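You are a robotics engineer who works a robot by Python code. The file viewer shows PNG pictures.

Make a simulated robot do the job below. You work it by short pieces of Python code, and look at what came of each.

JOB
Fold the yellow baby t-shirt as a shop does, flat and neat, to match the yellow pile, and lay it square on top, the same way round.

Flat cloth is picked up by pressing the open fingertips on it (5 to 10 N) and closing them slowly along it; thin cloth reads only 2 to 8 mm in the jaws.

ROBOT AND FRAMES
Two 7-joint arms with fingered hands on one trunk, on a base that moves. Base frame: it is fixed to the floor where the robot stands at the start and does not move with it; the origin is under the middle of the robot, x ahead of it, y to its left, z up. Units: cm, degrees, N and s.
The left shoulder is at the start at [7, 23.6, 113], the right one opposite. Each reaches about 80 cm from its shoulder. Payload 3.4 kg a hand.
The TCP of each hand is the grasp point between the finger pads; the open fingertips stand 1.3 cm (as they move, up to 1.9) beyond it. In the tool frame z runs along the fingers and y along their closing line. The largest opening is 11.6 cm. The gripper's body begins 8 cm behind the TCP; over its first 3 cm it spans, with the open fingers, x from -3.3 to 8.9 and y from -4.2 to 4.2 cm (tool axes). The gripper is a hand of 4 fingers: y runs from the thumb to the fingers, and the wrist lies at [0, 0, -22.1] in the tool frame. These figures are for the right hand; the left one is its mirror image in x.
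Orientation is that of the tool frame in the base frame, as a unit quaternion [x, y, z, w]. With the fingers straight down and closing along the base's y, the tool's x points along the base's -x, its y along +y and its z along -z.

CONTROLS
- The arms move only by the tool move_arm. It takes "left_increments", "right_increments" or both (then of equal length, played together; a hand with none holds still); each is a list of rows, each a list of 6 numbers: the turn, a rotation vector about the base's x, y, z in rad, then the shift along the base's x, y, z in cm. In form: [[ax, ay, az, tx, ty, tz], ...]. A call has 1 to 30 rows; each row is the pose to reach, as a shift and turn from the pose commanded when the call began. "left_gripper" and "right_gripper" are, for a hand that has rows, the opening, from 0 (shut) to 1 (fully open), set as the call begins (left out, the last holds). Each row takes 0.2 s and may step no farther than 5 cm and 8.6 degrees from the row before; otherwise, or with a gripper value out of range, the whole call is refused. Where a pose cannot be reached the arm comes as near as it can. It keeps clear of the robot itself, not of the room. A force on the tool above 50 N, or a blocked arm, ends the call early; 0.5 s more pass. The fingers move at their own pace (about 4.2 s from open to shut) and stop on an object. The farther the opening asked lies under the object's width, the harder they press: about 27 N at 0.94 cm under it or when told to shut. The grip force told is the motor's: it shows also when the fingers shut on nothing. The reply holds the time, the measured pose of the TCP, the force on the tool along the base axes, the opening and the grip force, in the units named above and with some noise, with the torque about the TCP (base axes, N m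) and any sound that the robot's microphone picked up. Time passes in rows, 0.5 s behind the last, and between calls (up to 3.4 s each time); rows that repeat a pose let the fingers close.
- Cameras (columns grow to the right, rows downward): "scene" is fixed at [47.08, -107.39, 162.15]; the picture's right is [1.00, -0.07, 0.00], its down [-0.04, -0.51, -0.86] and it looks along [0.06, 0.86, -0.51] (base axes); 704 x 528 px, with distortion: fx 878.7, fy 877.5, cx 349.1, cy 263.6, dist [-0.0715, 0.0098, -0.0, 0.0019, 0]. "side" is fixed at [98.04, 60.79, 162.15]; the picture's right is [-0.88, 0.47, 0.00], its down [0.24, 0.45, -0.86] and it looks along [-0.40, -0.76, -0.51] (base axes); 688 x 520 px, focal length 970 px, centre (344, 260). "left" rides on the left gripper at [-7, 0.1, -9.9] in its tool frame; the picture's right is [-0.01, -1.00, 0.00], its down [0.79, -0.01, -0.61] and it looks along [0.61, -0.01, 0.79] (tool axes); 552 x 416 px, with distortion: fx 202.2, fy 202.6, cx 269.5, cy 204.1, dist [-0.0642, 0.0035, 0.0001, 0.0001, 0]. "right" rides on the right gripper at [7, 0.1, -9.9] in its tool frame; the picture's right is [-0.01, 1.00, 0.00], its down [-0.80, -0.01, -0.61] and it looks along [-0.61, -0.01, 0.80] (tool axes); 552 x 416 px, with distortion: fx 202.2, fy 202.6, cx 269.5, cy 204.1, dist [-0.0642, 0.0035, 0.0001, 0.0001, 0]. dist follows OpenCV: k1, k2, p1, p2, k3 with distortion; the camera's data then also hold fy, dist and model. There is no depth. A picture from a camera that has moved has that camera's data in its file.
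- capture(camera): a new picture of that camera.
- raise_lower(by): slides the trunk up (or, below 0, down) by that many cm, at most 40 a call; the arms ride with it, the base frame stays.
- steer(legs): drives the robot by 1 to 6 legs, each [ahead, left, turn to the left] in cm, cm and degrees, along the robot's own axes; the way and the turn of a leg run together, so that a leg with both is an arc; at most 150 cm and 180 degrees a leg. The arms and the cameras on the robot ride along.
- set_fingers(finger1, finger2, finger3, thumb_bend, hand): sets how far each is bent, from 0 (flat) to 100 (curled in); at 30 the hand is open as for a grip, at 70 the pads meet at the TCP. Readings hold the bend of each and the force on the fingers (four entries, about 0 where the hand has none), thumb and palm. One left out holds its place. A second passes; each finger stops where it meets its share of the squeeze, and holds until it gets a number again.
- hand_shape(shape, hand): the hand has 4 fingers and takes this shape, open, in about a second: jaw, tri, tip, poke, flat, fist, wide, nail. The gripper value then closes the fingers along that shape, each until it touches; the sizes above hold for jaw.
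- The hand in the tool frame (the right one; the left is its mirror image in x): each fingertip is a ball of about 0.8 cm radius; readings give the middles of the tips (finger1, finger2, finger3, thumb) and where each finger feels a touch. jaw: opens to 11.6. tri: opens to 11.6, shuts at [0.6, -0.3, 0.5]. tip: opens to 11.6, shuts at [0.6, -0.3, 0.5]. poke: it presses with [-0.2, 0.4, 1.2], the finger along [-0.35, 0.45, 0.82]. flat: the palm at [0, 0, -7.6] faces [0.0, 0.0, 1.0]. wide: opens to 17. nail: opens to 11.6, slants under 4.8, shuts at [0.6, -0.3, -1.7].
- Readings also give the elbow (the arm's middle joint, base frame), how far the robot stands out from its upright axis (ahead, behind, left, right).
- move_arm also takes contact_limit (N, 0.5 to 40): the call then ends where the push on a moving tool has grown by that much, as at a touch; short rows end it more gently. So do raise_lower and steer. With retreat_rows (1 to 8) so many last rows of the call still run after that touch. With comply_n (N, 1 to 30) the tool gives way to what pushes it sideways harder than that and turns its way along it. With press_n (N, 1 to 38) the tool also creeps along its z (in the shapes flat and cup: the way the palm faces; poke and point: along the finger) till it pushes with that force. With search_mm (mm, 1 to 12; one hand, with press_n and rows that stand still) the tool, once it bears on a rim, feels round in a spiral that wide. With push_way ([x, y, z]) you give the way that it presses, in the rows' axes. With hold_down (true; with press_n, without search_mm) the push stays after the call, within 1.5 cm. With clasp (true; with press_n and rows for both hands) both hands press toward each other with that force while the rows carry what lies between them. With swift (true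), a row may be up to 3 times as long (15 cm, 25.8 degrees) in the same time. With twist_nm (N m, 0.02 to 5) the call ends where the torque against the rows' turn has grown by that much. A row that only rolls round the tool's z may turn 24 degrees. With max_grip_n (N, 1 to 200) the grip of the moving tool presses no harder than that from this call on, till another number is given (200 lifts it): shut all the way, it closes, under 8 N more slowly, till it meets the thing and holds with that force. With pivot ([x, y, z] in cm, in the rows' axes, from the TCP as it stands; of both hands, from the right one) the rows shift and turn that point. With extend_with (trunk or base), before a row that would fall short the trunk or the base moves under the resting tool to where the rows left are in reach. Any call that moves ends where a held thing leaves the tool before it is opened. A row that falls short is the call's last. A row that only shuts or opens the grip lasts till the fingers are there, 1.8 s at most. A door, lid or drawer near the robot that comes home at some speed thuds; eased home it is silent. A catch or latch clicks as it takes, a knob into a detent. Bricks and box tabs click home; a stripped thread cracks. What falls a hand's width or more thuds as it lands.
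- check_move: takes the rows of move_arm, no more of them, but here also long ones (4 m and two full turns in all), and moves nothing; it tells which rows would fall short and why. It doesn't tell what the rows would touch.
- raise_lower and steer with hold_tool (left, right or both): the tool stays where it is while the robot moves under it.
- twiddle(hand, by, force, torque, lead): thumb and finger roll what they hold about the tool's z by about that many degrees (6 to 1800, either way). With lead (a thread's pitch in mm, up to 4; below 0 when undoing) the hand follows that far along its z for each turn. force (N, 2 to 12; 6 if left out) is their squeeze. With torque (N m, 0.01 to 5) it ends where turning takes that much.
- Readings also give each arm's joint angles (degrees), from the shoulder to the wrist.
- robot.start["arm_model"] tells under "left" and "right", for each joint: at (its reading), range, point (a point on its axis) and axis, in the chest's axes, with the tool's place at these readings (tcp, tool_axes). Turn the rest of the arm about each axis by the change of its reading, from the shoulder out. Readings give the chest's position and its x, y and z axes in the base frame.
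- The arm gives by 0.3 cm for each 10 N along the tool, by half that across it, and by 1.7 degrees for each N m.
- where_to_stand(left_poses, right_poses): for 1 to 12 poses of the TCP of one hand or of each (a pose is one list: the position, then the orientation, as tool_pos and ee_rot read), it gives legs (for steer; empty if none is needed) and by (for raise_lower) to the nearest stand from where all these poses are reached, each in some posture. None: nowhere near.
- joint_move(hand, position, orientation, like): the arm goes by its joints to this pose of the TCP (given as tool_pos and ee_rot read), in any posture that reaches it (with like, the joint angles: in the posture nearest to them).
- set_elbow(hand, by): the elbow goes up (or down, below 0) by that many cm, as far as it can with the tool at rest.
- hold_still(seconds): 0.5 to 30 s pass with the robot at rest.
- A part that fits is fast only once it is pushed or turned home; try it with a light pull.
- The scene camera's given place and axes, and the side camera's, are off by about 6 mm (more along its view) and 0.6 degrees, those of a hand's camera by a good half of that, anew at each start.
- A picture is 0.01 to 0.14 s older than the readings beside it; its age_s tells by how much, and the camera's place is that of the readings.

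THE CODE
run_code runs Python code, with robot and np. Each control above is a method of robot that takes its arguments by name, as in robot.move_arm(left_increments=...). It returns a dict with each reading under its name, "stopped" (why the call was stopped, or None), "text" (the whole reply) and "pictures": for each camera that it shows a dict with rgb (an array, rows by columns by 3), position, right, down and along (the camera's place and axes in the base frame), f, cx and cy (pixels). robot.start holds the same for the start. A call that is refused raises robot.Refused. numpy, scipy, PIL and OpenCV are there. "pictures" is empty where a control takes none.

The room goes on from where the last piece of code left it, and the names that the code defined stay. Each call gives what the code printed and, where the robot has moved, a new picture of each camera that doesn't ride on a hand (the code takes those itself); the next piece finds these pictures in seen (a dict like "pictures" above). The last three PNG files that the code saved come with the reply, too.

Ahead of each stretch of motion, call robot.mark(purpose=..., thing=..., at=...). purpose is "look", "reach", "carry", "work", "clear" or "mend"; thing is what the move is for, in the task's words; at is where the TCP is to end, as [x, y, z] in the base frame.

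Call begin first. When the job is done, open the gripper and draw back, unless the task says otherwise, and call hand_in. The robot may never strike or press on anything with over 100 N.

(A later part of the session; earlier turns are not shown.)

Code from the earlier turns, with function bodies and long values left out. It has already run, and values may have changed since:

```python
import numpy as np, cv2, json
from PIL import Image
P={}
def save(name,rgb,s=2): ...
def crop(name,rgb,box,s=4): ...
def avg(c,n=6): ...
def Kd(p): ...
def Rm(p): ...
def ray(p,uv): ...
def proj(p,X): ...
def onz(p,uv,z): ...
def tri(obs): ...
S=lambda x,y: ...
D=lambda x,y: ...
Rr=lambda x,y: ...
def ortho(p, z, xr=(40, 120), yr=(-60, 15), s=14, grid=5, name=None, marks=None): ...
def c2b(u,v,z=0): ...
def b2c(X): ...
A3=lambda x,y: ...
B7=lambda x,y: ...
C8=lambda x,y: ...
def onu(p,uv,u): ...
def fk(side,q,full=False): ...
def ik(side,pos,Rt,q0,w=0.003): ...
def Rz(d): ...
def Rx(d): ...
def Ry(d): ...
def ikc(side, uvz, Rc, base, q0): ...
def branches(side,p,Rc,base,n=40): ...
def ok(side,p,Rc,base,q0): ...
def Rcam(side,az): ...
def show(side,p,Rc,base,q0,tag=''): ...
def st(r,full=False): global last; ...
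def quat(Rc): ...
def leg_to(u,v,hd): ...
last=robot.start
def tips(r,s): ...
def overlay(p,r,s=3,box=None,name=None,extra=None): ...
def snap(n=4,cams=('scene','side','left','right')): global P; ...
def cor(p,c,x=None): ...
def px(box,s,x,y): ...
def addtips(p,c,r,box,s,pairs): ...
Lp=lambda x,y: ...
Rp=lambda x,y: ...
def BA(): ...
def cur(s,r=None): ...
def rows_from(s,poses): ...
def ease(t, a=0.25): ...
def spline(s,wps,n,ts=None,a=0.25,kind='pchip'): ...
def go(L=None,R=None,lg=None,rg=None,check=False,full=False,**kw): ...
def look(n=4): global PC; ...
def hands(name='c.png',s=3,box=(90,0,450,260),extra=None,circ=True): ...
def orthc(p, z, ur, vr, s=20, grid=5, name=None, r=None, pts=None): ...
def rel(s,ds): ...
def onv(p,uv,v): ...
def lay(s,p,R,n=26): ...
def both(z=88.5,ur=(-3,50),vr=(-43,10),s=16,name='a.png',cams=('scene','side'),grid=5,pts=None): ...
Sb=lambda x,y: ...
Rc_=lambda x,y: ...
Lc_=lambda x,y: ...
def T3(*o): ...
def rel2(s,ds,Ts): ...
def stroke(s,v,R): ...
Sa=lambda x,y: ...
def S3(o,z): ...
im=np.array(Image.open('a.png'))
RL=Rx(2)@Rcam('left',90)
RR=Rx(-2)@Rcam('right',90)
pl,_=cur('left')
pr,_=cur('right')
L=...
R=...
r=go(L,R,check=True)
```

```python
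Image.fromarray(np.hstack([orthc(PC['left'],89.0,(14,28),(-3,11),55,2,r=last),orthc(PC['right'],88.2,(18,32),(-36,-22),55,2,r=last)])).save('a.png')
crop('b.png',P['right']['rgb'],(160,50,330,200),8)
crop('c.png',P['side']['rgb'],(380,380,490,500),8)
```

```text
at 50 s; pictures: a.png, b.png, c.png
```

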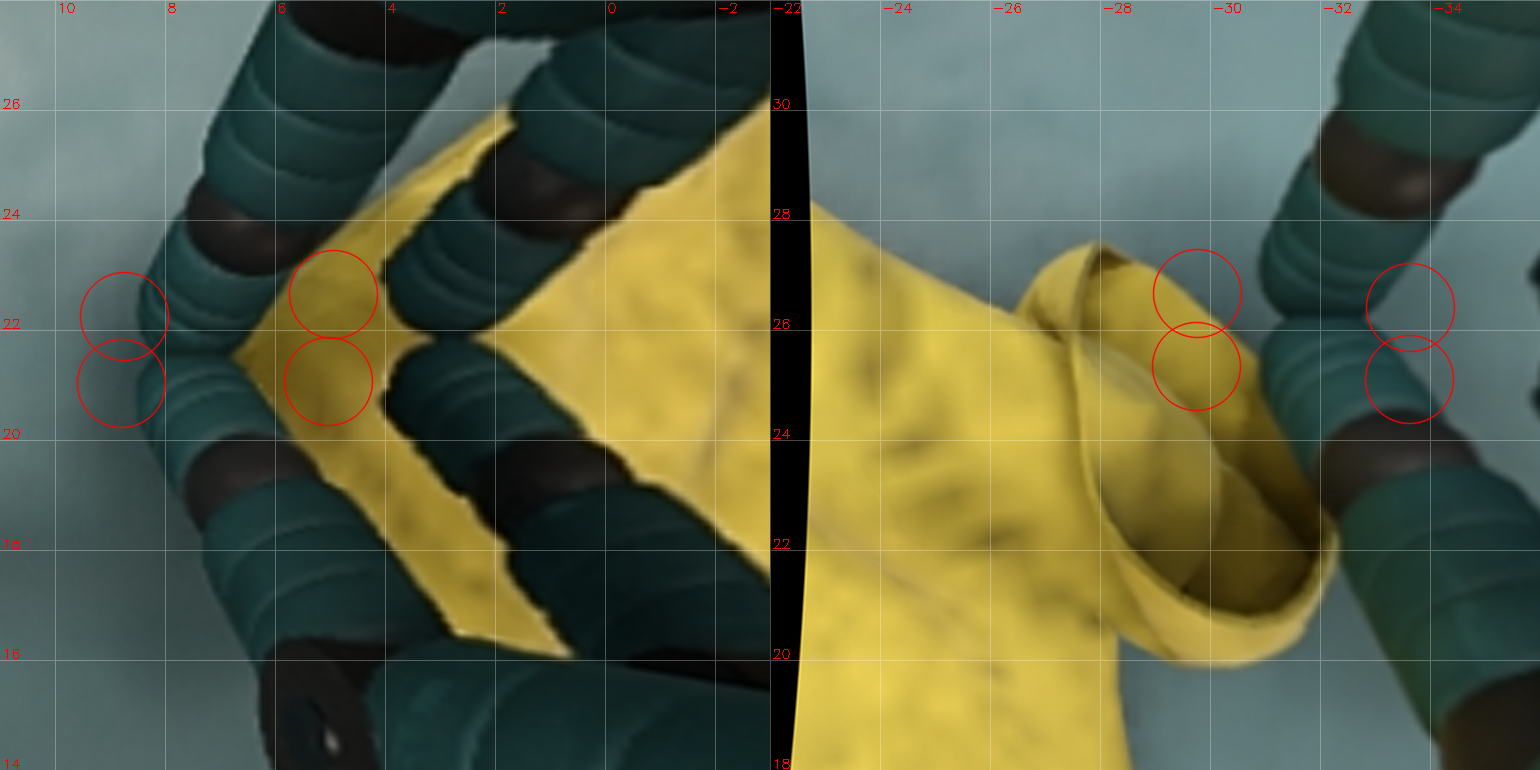

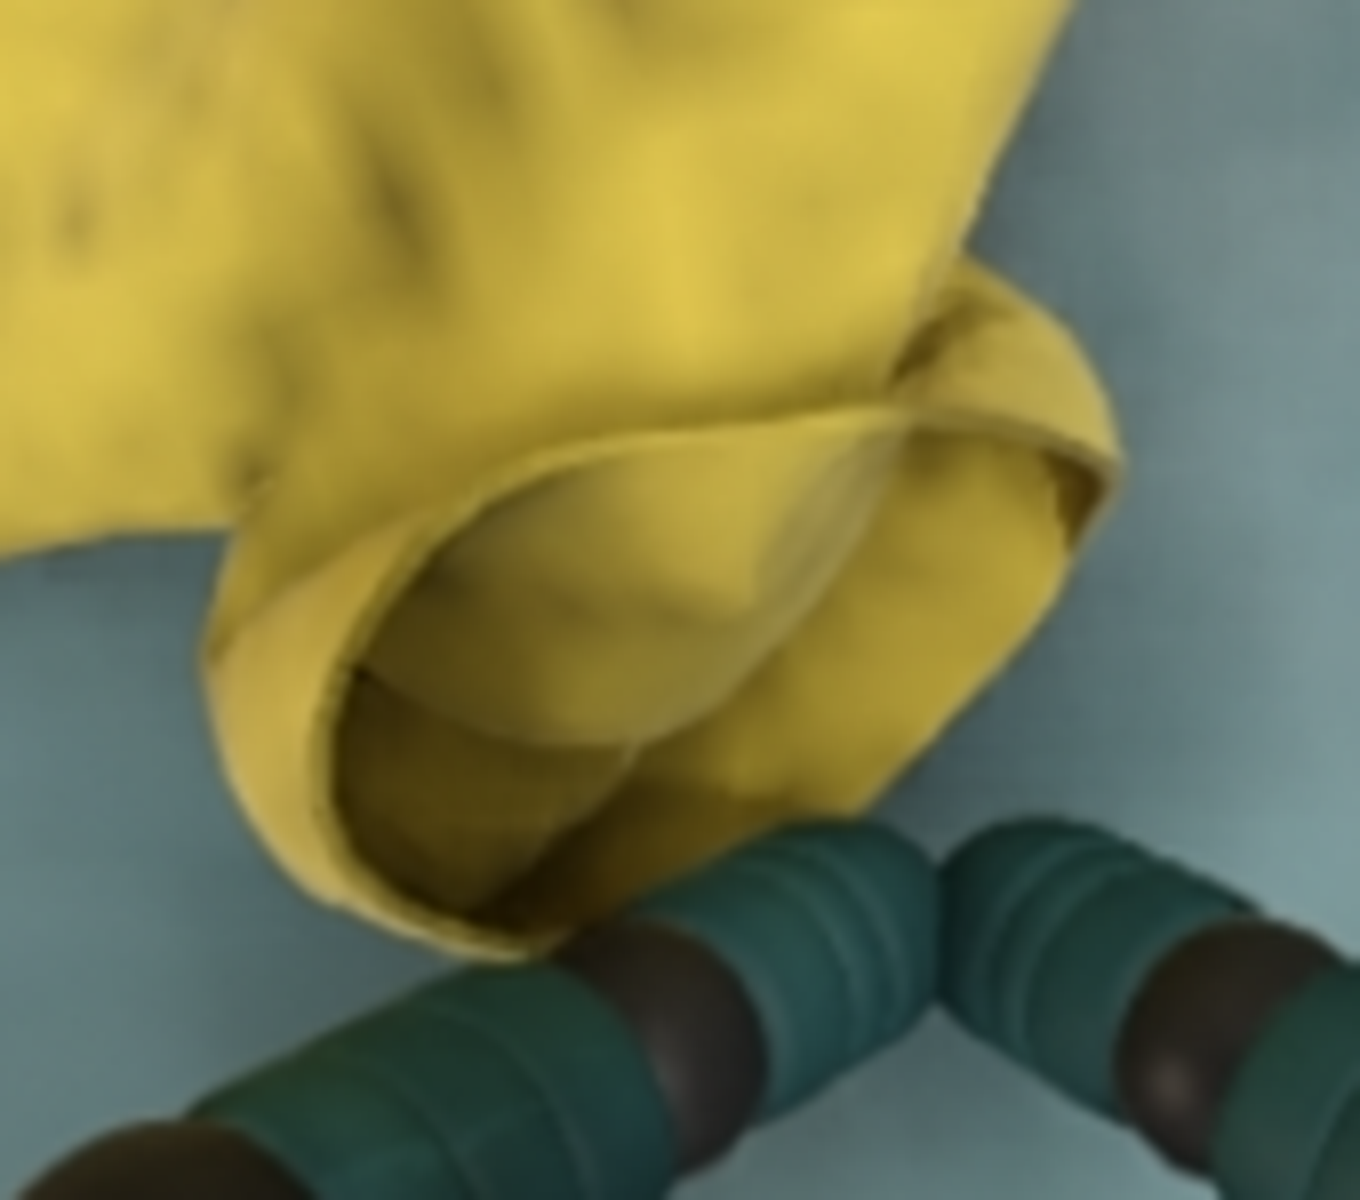

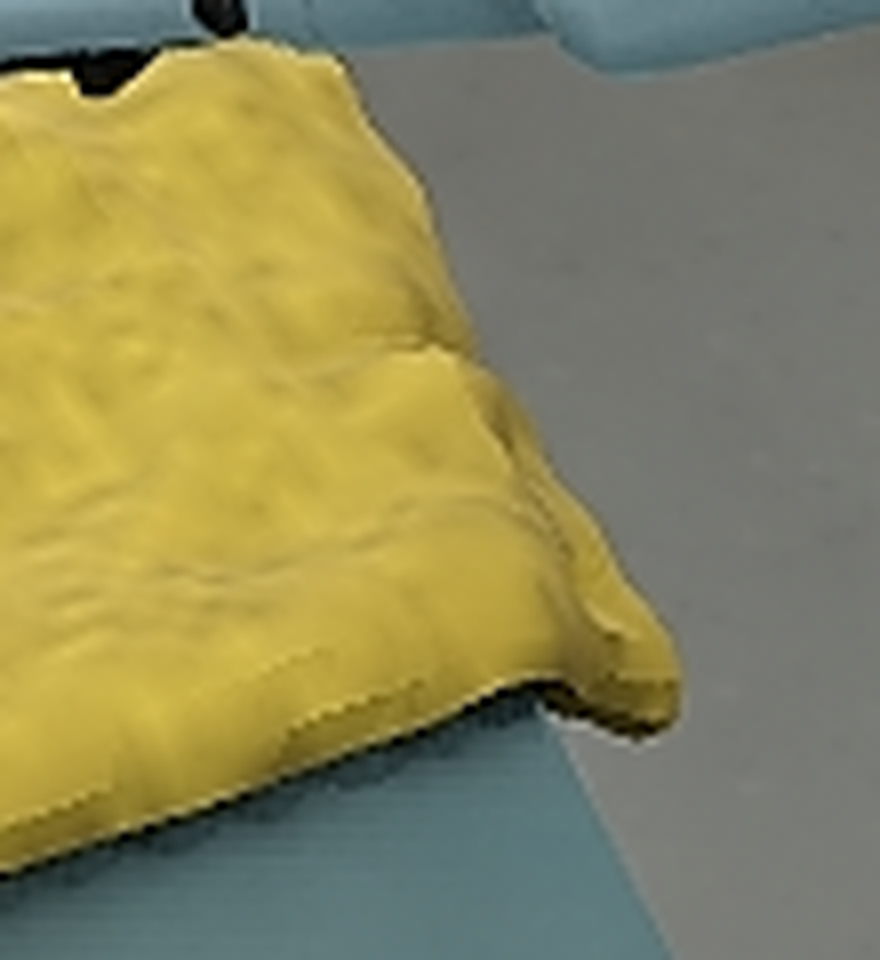

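```python
print(last['clock'], cur('left')[0], cur('right')[0])
dl=[(0,0,-.6),(0,0,-1.2),(0,0,-1.7)]+[(0,0,-1.7)]*5
dr=[(-.15,.35,-.6),(-.25,.6,-1.2),(-.25,.6,-1.7)]+[(-.25,.6,-1.7)]*5
go(rel('left',dl),rel('right',dr),press_n=4)
look(); hands(s=2.6,circ=False)
```

```text
49.9 [21.75  6.92 92.47] [ 25.78 -31.69  92.49]
t 51.9 stopped None
  left uvz [21.78  7.01 89.83] zdir [-0.    0.03 -1.  ] F [0.03 0.31 0.2 ] w 0.0 grip 10.4 q [  91.   45. -123.   96.  -94.   59.   52.] elb [  3.  25. 128.]
  right uvz [ 25.62 -31.13  90.55] zdir [-0.   -0.03 -1.  ] F [ 0.69 -0.36  0.8 ] w 0.0 grip 10.0 q [  84.   30. -111.   83.  -94.   67. -125.] elb [  7. -51. 126.]
  base [-24.49 -16.87] 0.0 chest z 129.55
  >> ["left joints allow a turn about the tool's z of: [220.0, -120.0]", "right joints allow a turn about the tool's z of: [300.0, -40.0]"]
at 52 s; pictures: scene, side, c.png
```

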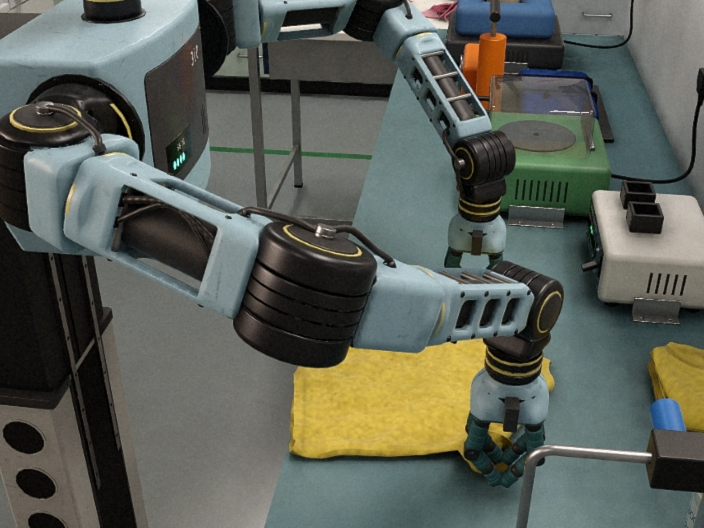

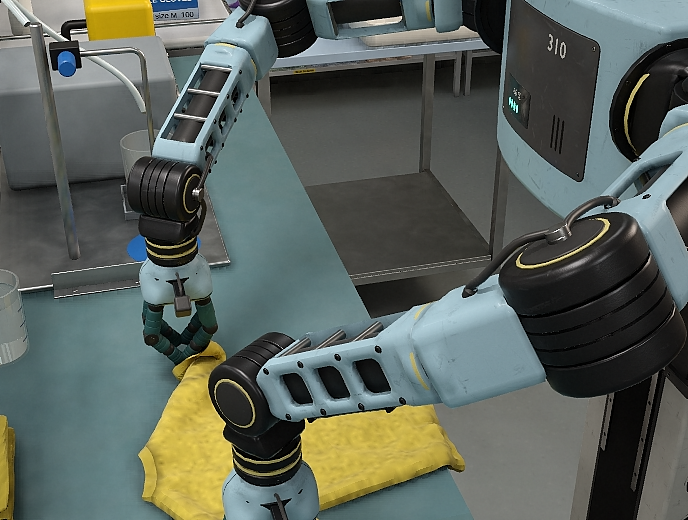

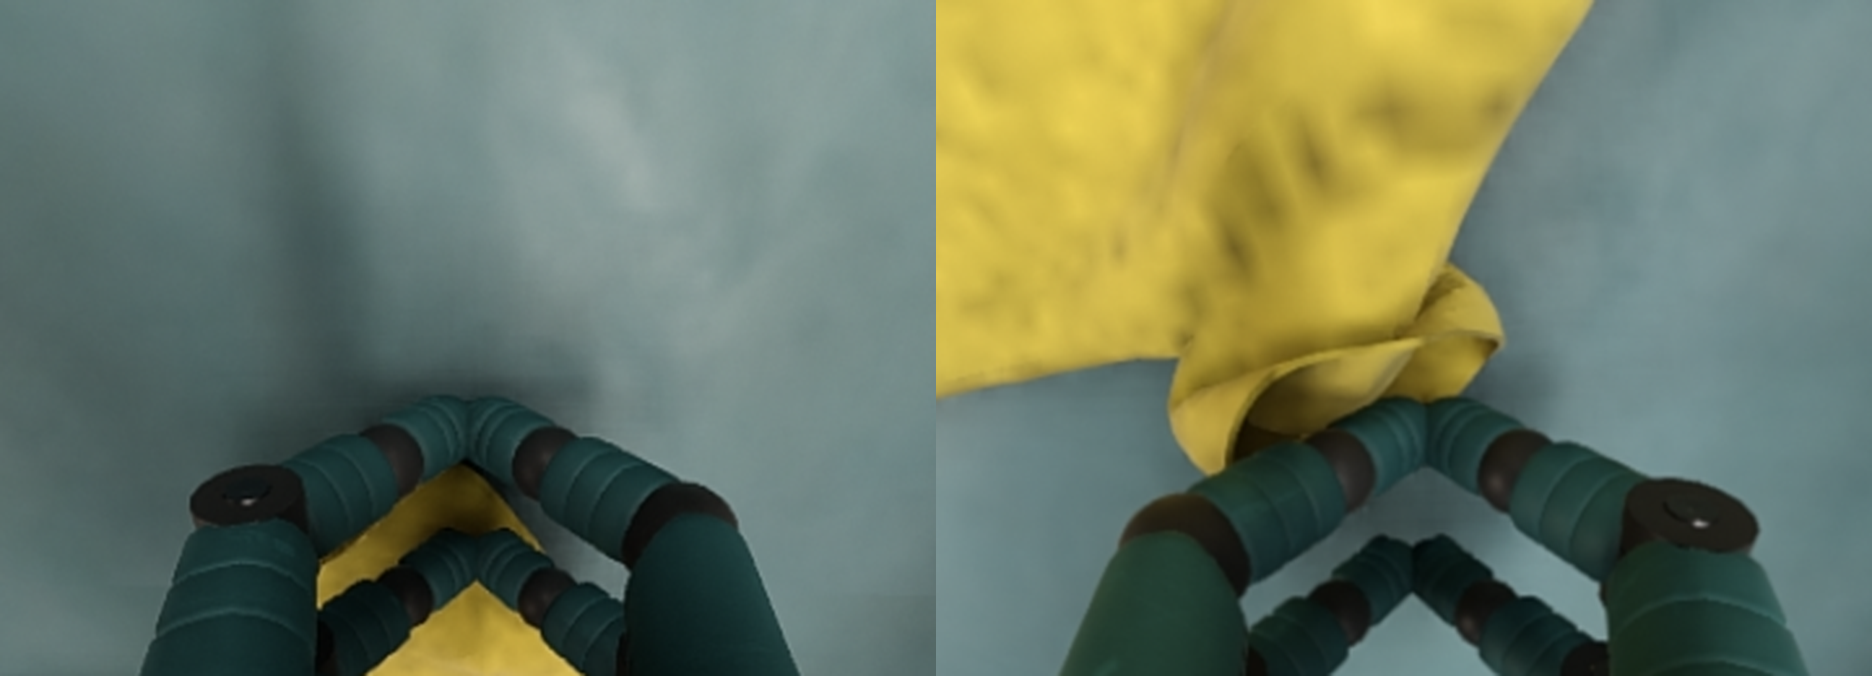

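```python
robot.mark(purpose='mend',thing='straighten the sleeves of the t-shirt',at=c2b(28.2,-38.1,89.4).tolist())
sm=lambda t:(lambda x:x*x*(3-2*x))(np.clip(t,0,1))
pl,Rl=cur('left');pr,Rr_=cur('right')
cl=pl[:2]+[0,-1.9];cr=pr[:2]+[0,1.9];m0=(cl+cr)/2;d0=np.linalg.norm(cl-cr);an0=np.arctan2(*(cl-cr))
m1=np.array([28.4,-16.0]);d1=40.2
L=[(pl+[0,0,z],Rl) for z in(-.2,-.3,-.3,-.3,-.3)];R=[(pr+[0,0,z],Rr_) for z in(-.5,-.9,-1.0,-1.0,-1.0)]
n=18
for t in np.arange(1,n+1)/n:
    s=sm(t/0.6);g=sm((t-.35)/.65)
    an=an0*(1-g);d=d0+(d1-d0)*s
    a=cl+((m1+[0,d1/2])-cl)*g; b=a-d*np.array([np.sin(an),np.cos(an)])
    L.append((np.r_[a+[0,1.9],pl[2]-.3],Rl));R.append((np.r_[b-[0,1.9],pr[2]-1.0],Rr_))
print(L[-1][0],R[-1][0])
go(L,R,press_n=4)
look(); hands(s=1.7,box=(0,0,552,416),circ=False); both()
```

```text
[28.4   6.   89.53] [ 28.4  -38.    89.55]
t 56.9 stopped None
  left uvz [28.34  5.91 89.28] zdir [-0.    0.03 -1.  ] F [-0.82  0.02  4.4 ] w 0.0 grip 10.2 q [  86.   34. -118.   75.  -87.   61.   41.] elb [  6.  20. 126.]
  right uvz [ 28.3  -38.03  89.36] zdir [-0.   -0.03 -1.  ] F [-0.29  0.86  4.  ] w 0.0 grip 10.0 q [  82.   35. -110.   75.  -92.   65. -137.] elb [  6. -53. 125.]
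  base [-24.49 -16.87] 0.0 chest z 129.55
  >> ["left joints allow a turn about the tool's z of: [210.0, -130.0]", "right joints allow a turn about the tool's z of: [310.0, -30.0]"]
at 57 s; pictures: scene, side, c.png, a.png
```

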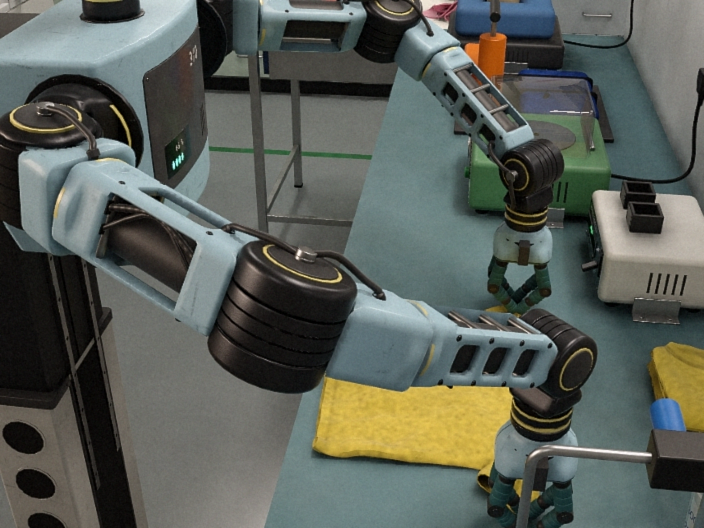

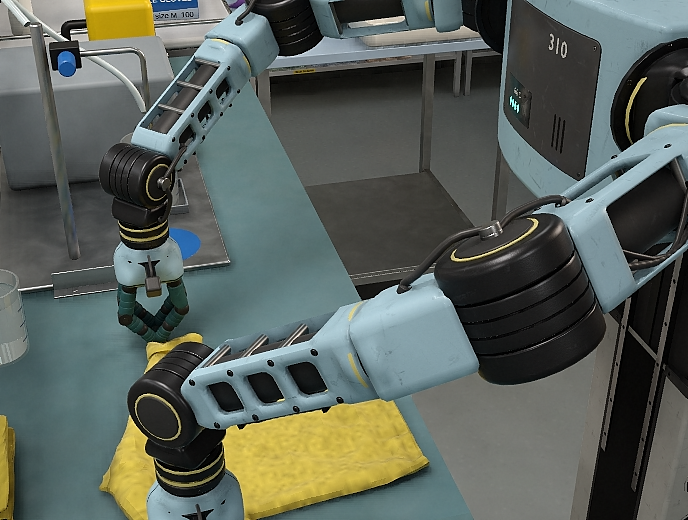

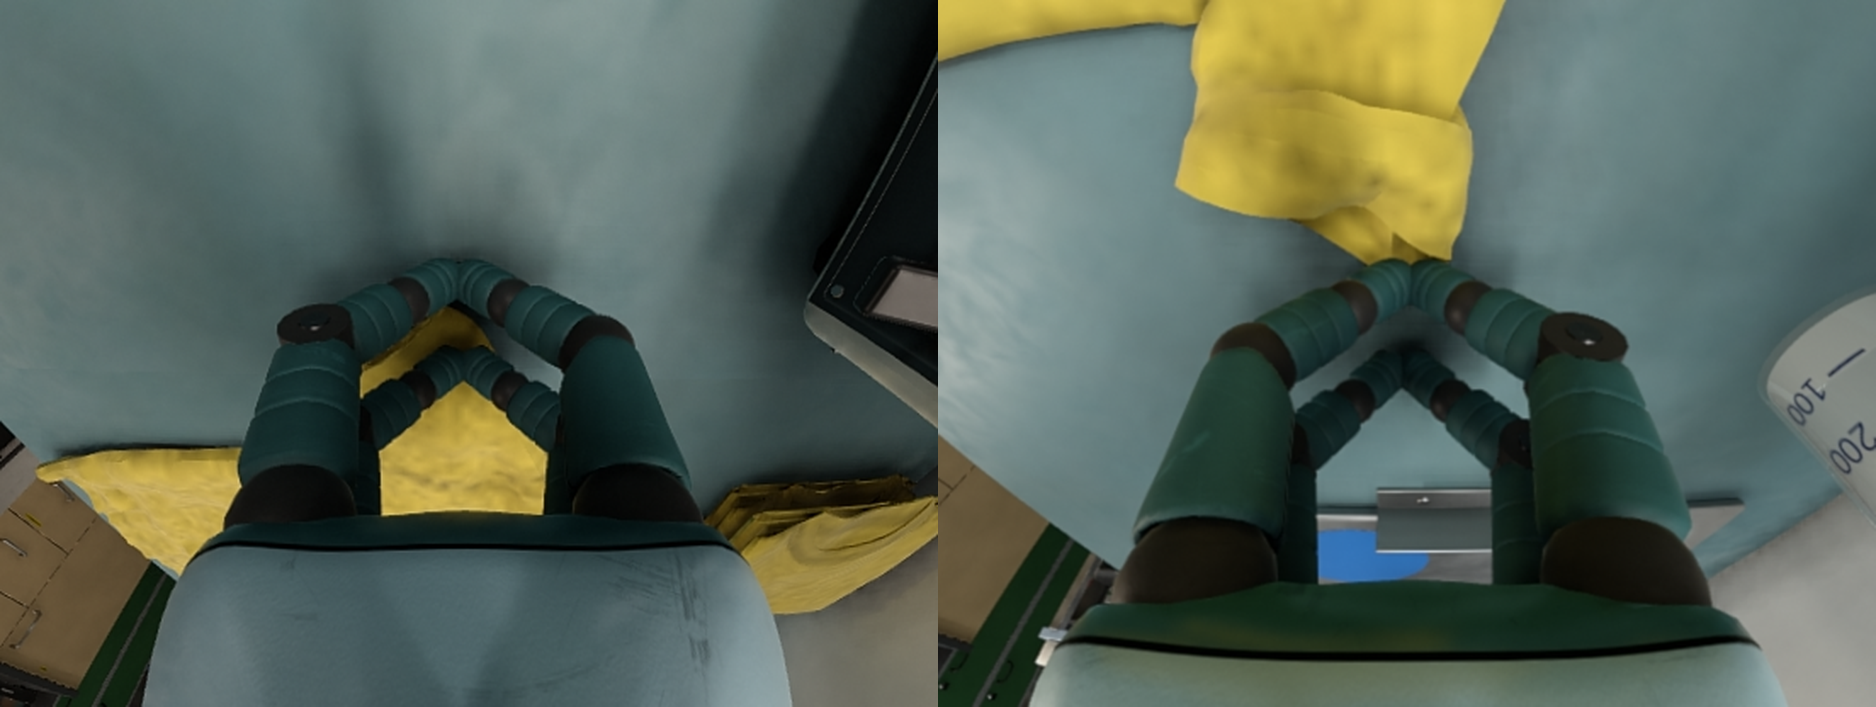

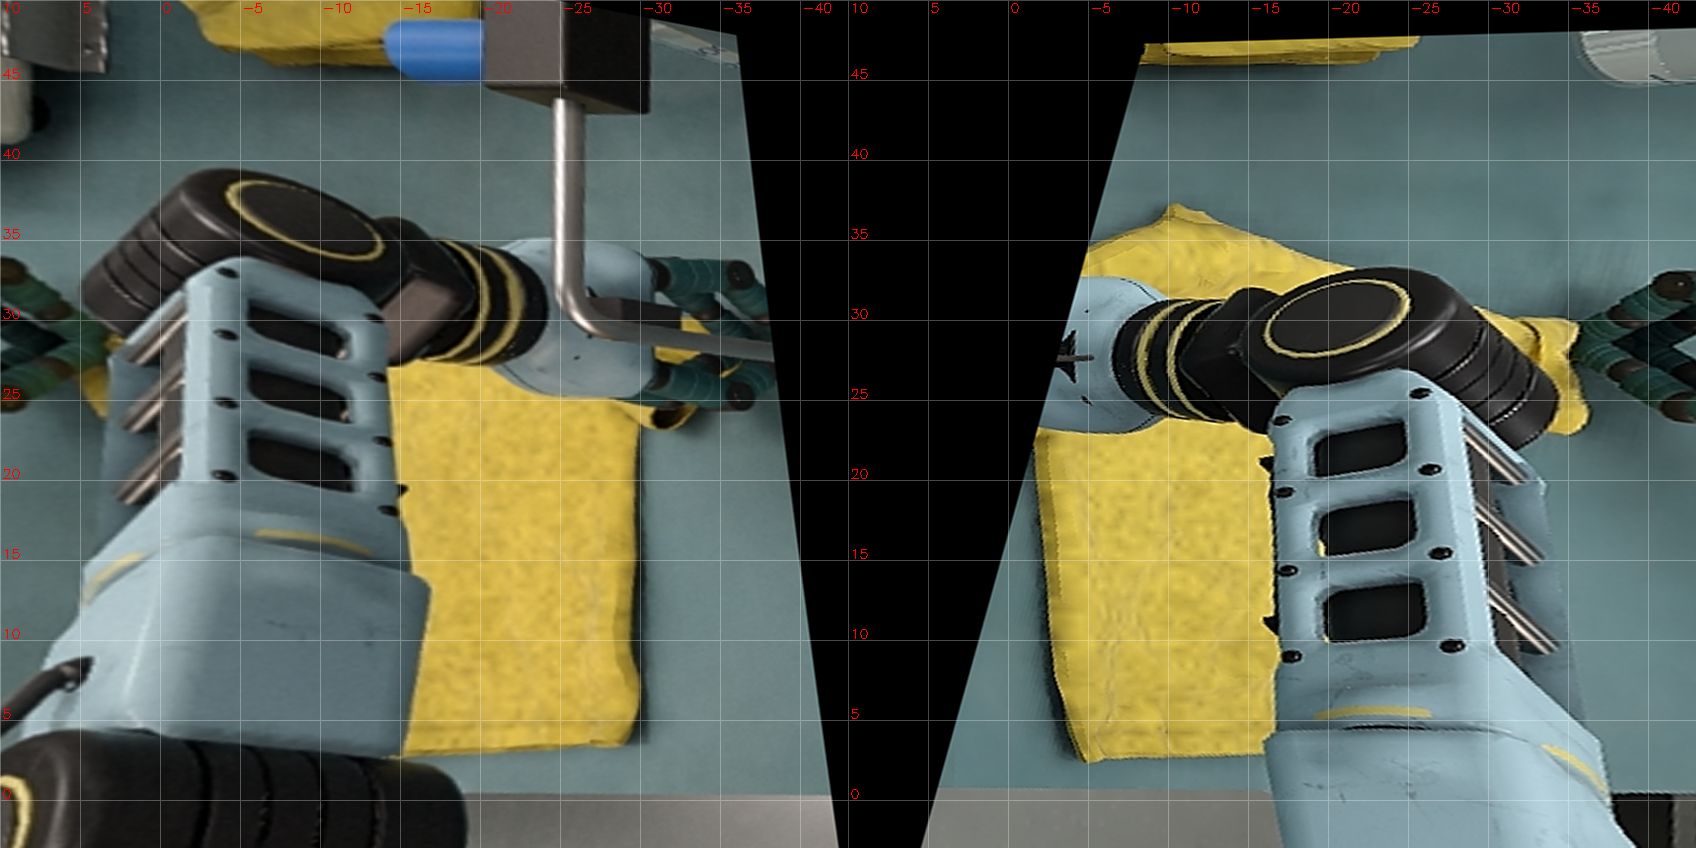

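```python
crop('a.png',P['side']['rgb'],(85,320,260,520),7)
crop('b.png',P['right']['rgb'],(120,0,350,190),6)
crop('c.png',P['scene']['rgb'],(455,430,600,528),9)
```

```text
at 57 s; pictures: a.png, b.png, c.png
```

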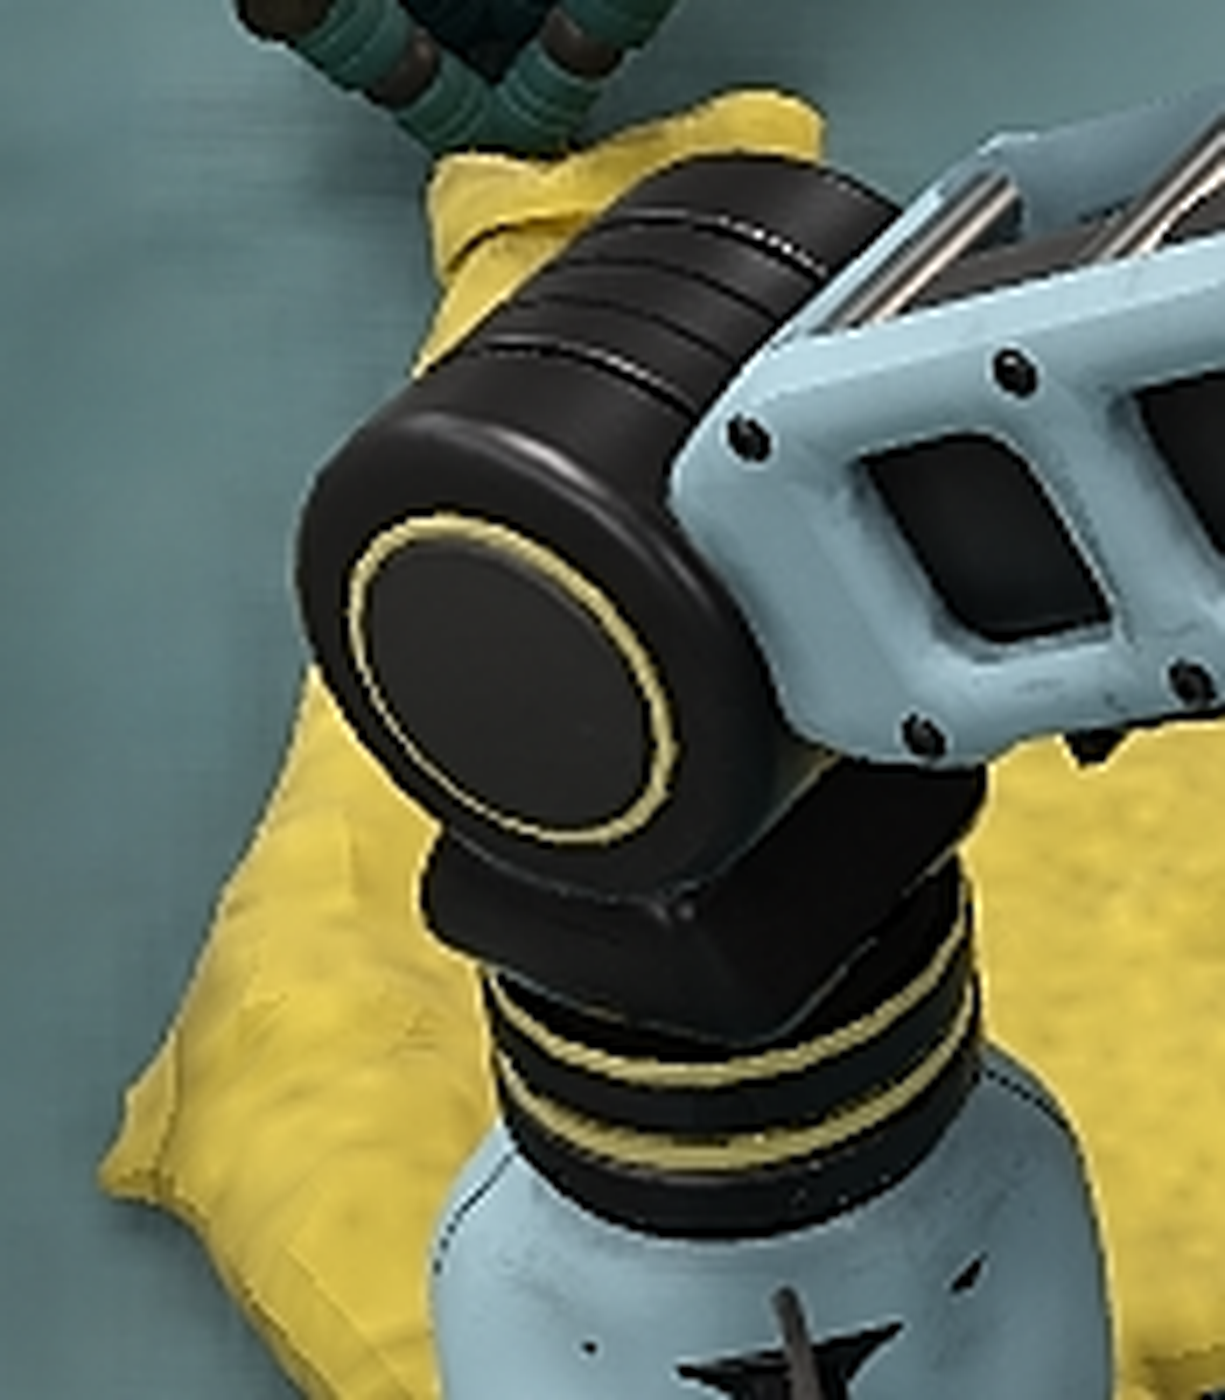

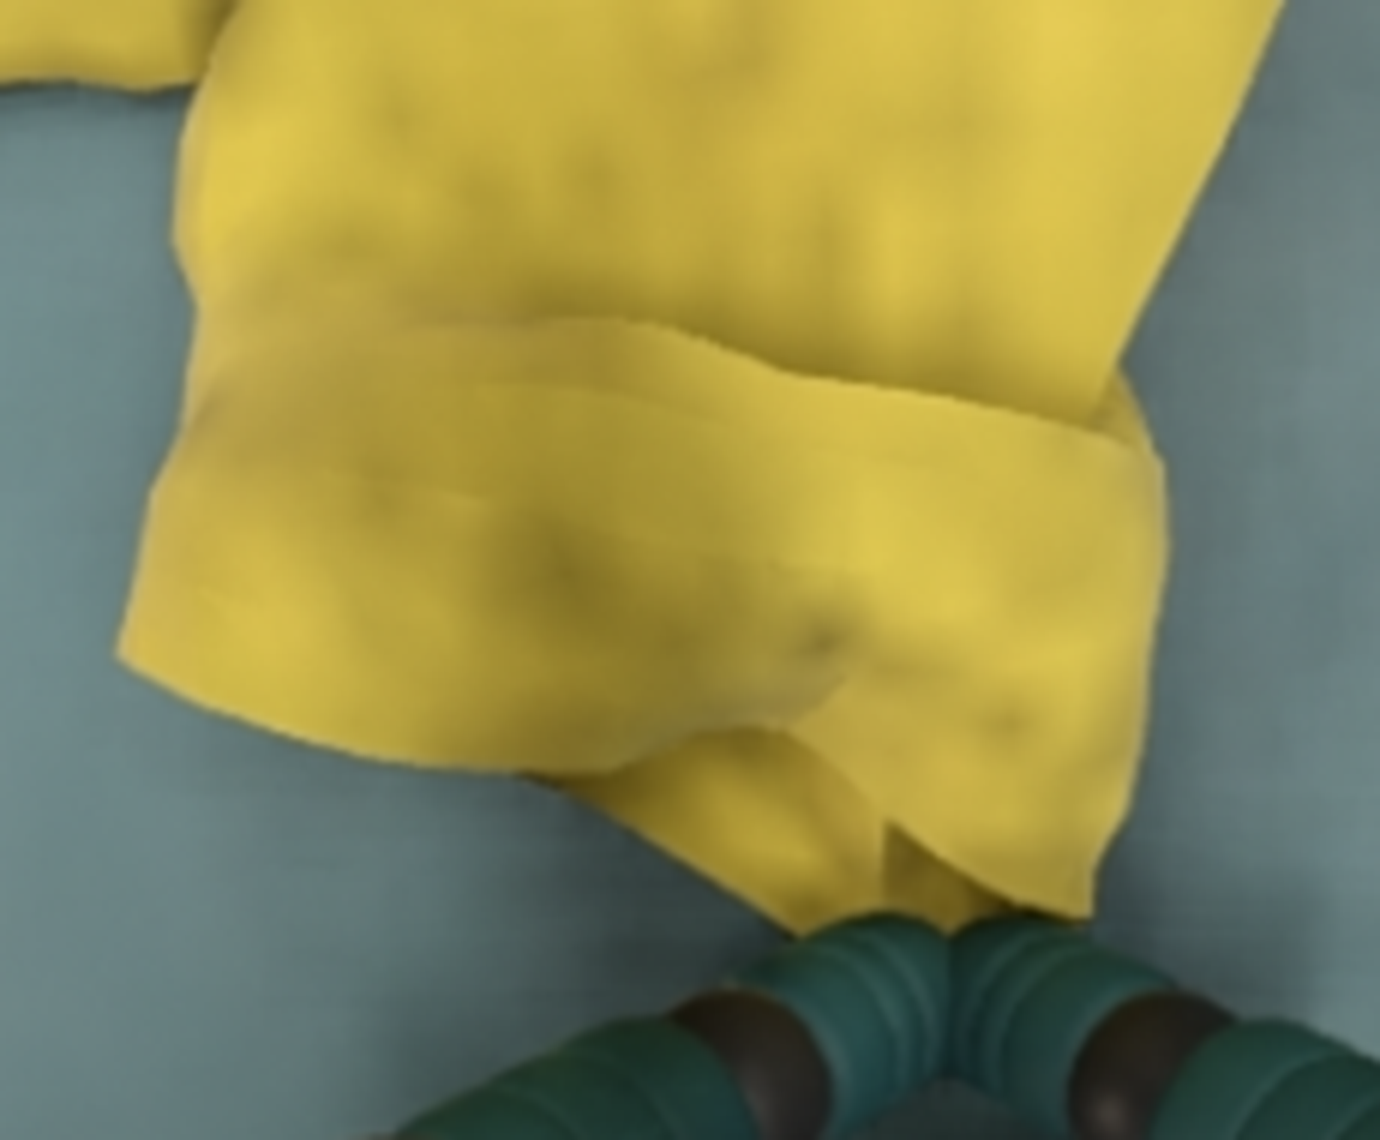

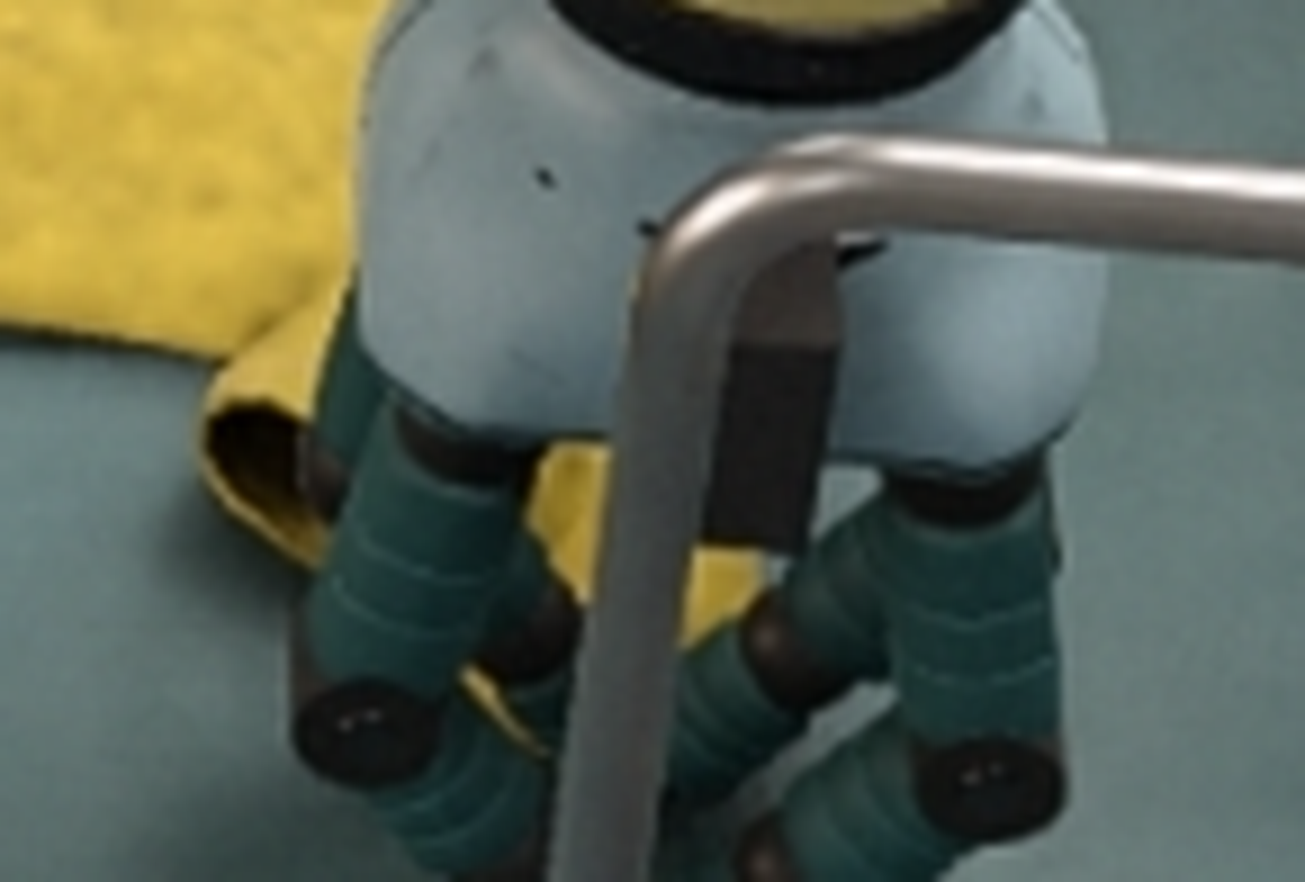

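```python
robot.mark(purpose='mend',thing='pull out the rolled-under shoulder of the t-shirt',at=c2b(35.5,-9,90).tolist())
pl,_=cur('left');pr,_=cur('right')
RL=Rcam('left',90);RR=Rcam('right',90)
L=spline('left',[(pl+[0,0.2,4],RL),((33.5,-5,111),RL)],11,ts=[0,.22,1])
R=spline('right',[(pr+[0,-0.3,4],RR),((29.7,-37,109),RR)],11,ts=[0,.22,1])
r=go(L,R,check=True)
if 'every row is in reach' in r['text']:
    go(L,R,lg=0.3,rg=0.3)
    look(); hands(s=1.7,box=(0,0,552,416),circ=False); both()
```

```text
every row is in reach
left fingertips at the last pose, as now bent (base frame): [[82.9, -10.1, 110.5], [82.4, -13.9, 110.6], [83.5, -14.1, 110.6], [84.0, -10.4, 110.5]]
right fingertips at the last pose, as now bent (base frame): [[73.7, -40.9, 108.5], [72.6, -44.5, 108.5], [71.6, -44.3, 108.5], [72.7, -40.6, 108.5]]
t 59.9 stopped None
  left uvz [ 33.59  -4.99 110.82] zdir [-0.    0.01 -1.  ] F [ 0.05  0.22 -0.6 ] w 3.55 grip 0.0 q [ 102.   18. -105.   62.  -75.   86.   42.] elb [  9.  13. 135.]
  right uvz [ 29.74 -37.03 108.84] zdir [-0.   -0.01 -1.  ] F [1.88 0.31 0.5 ] w 3.44 grip 0.1 q [  99.   39. -100.   83.  -83.   86. -137.] elb [  5. -55. 133.]
  base [-24.49 -16.87] 0.0 chest z 129.55
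  >> ["left joints allow a turn about the tool's z of: [210.0, -130.0]", "right joints allow a turn about the tool's z of: [310.0, -30.0]"]
at 60 s; pictures: scene, side, c.png, a.png
```

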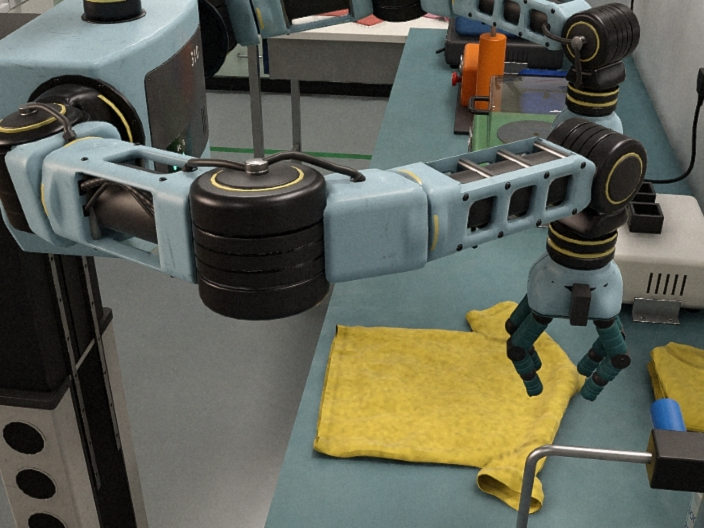

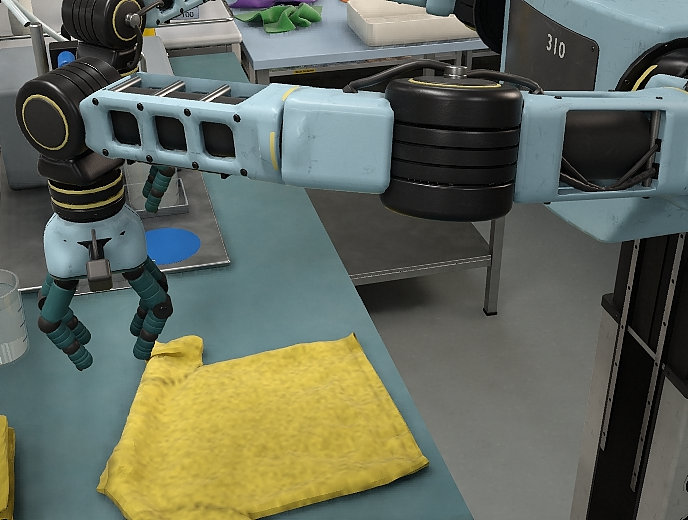

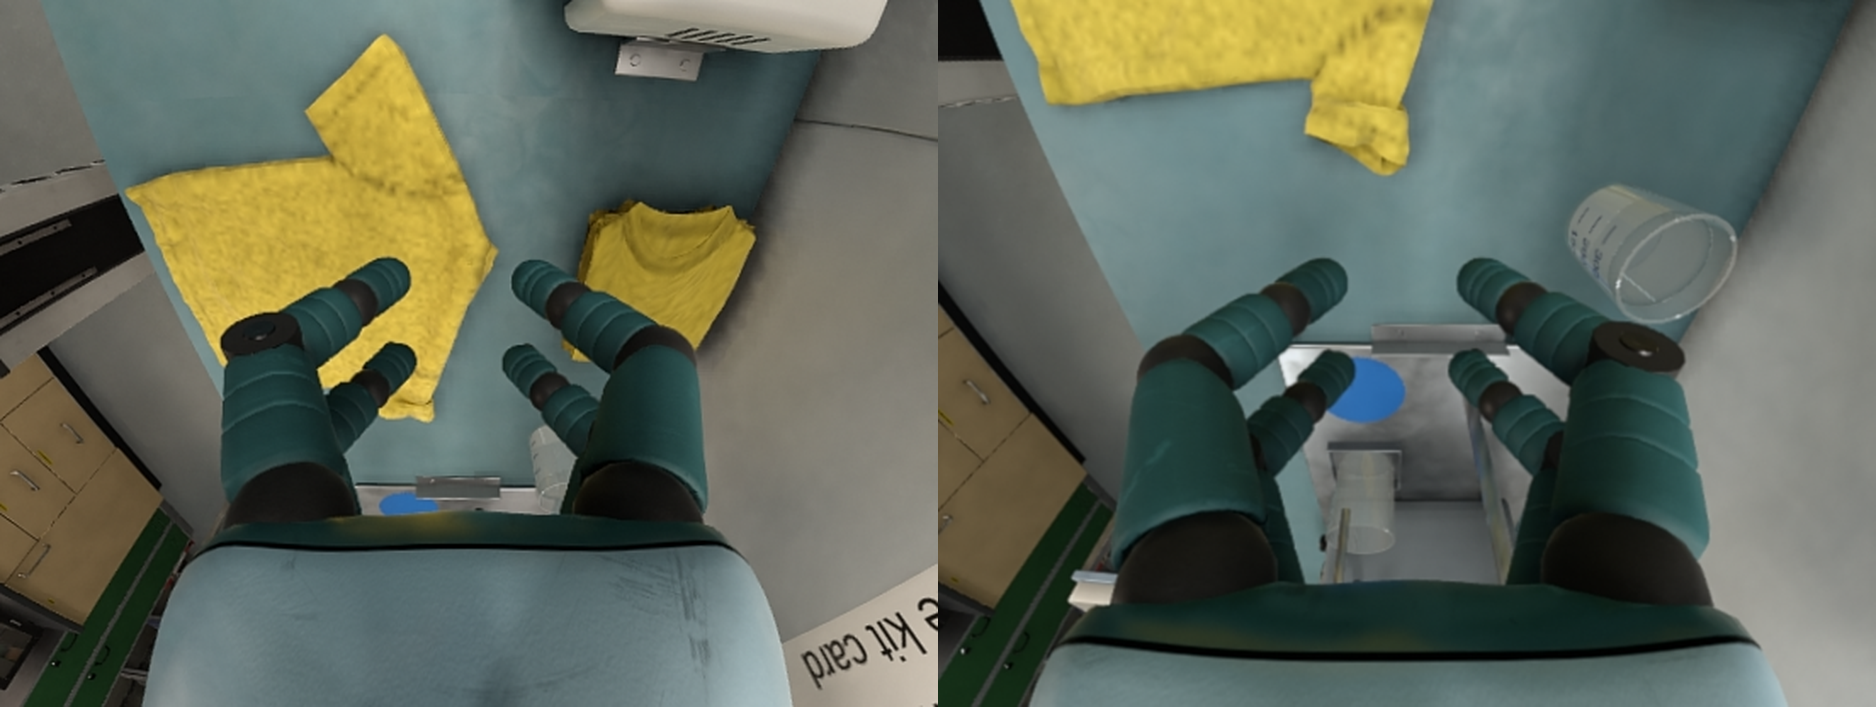

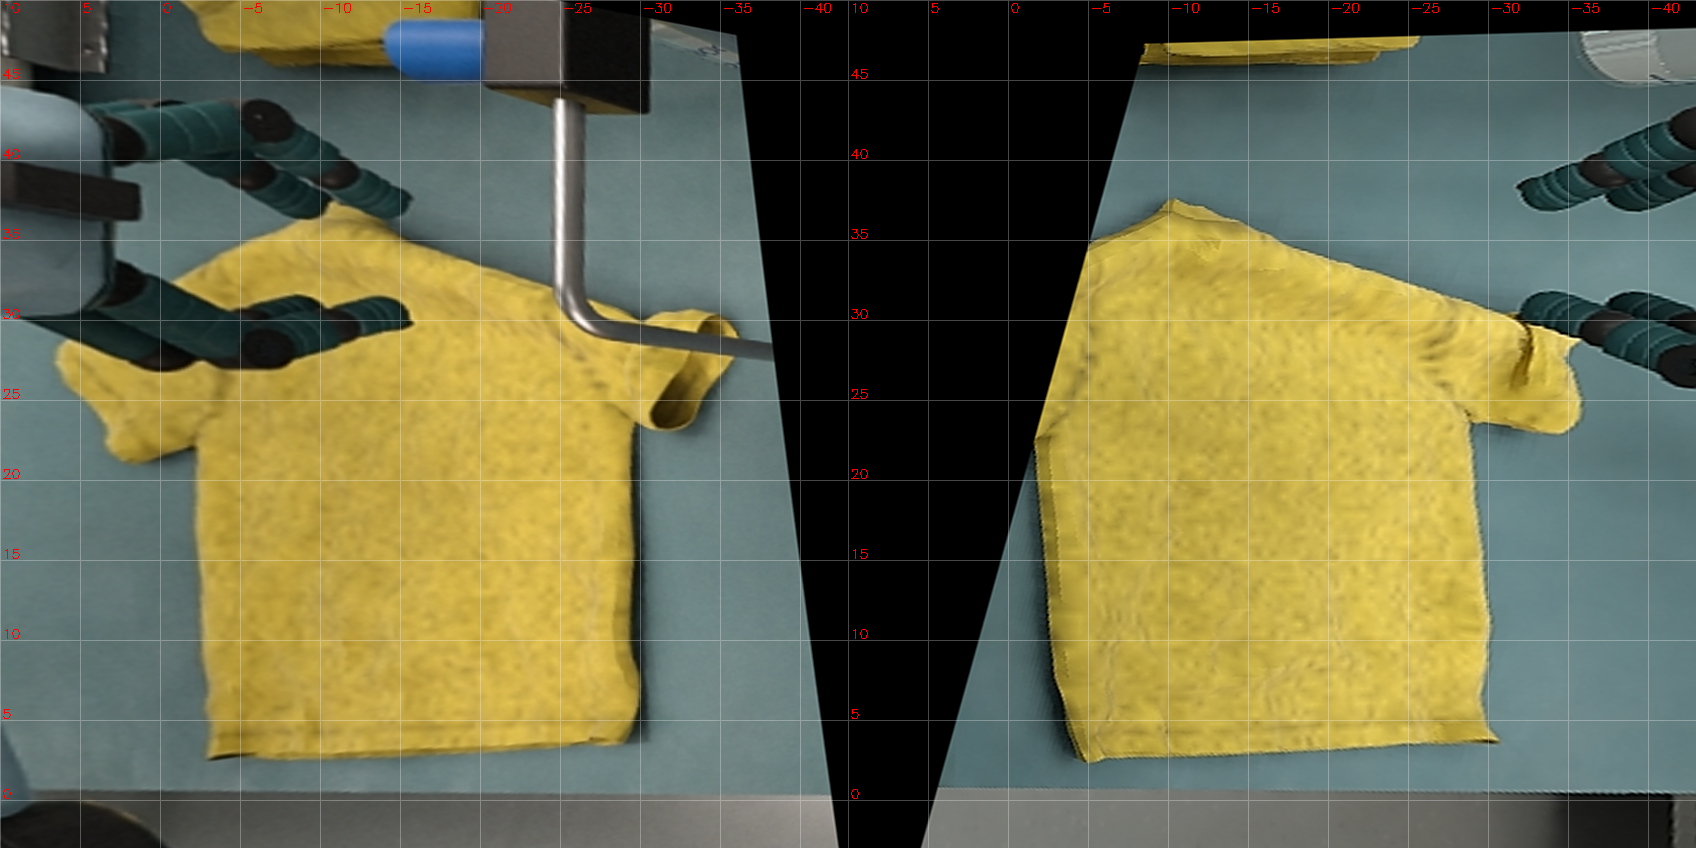

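```python
PILE2=dict(PC);PILE2raw=dict(P)
Image.fromarray(np.hstack([orthc(PC['left'],89.0,(20,42),(-40,-4),26,2),orthc(PC['right'],89.0,(20,42),(-40,-20),26,2)])).save('a.png')
Image.fromarray(np.hstack([np.array(Image.fromarray(P['scene']['rgb'].astype(np.uint8)).crop((465,360,600,520)).resize((945,1120),Image.LANCZOS)),np.array(Image.fromarray(P['side']['rgb'].astype(np.uint8)).crop((85,320,225,520)).resize((784,1120),Image.LANCZOS))])).save('b.png')
orthc(PC['left'],91.0,(42,64),(-28,0),42,2,name='c.png');
```

```text
at 60 s; pictures: a.png, b.png, c.png
```

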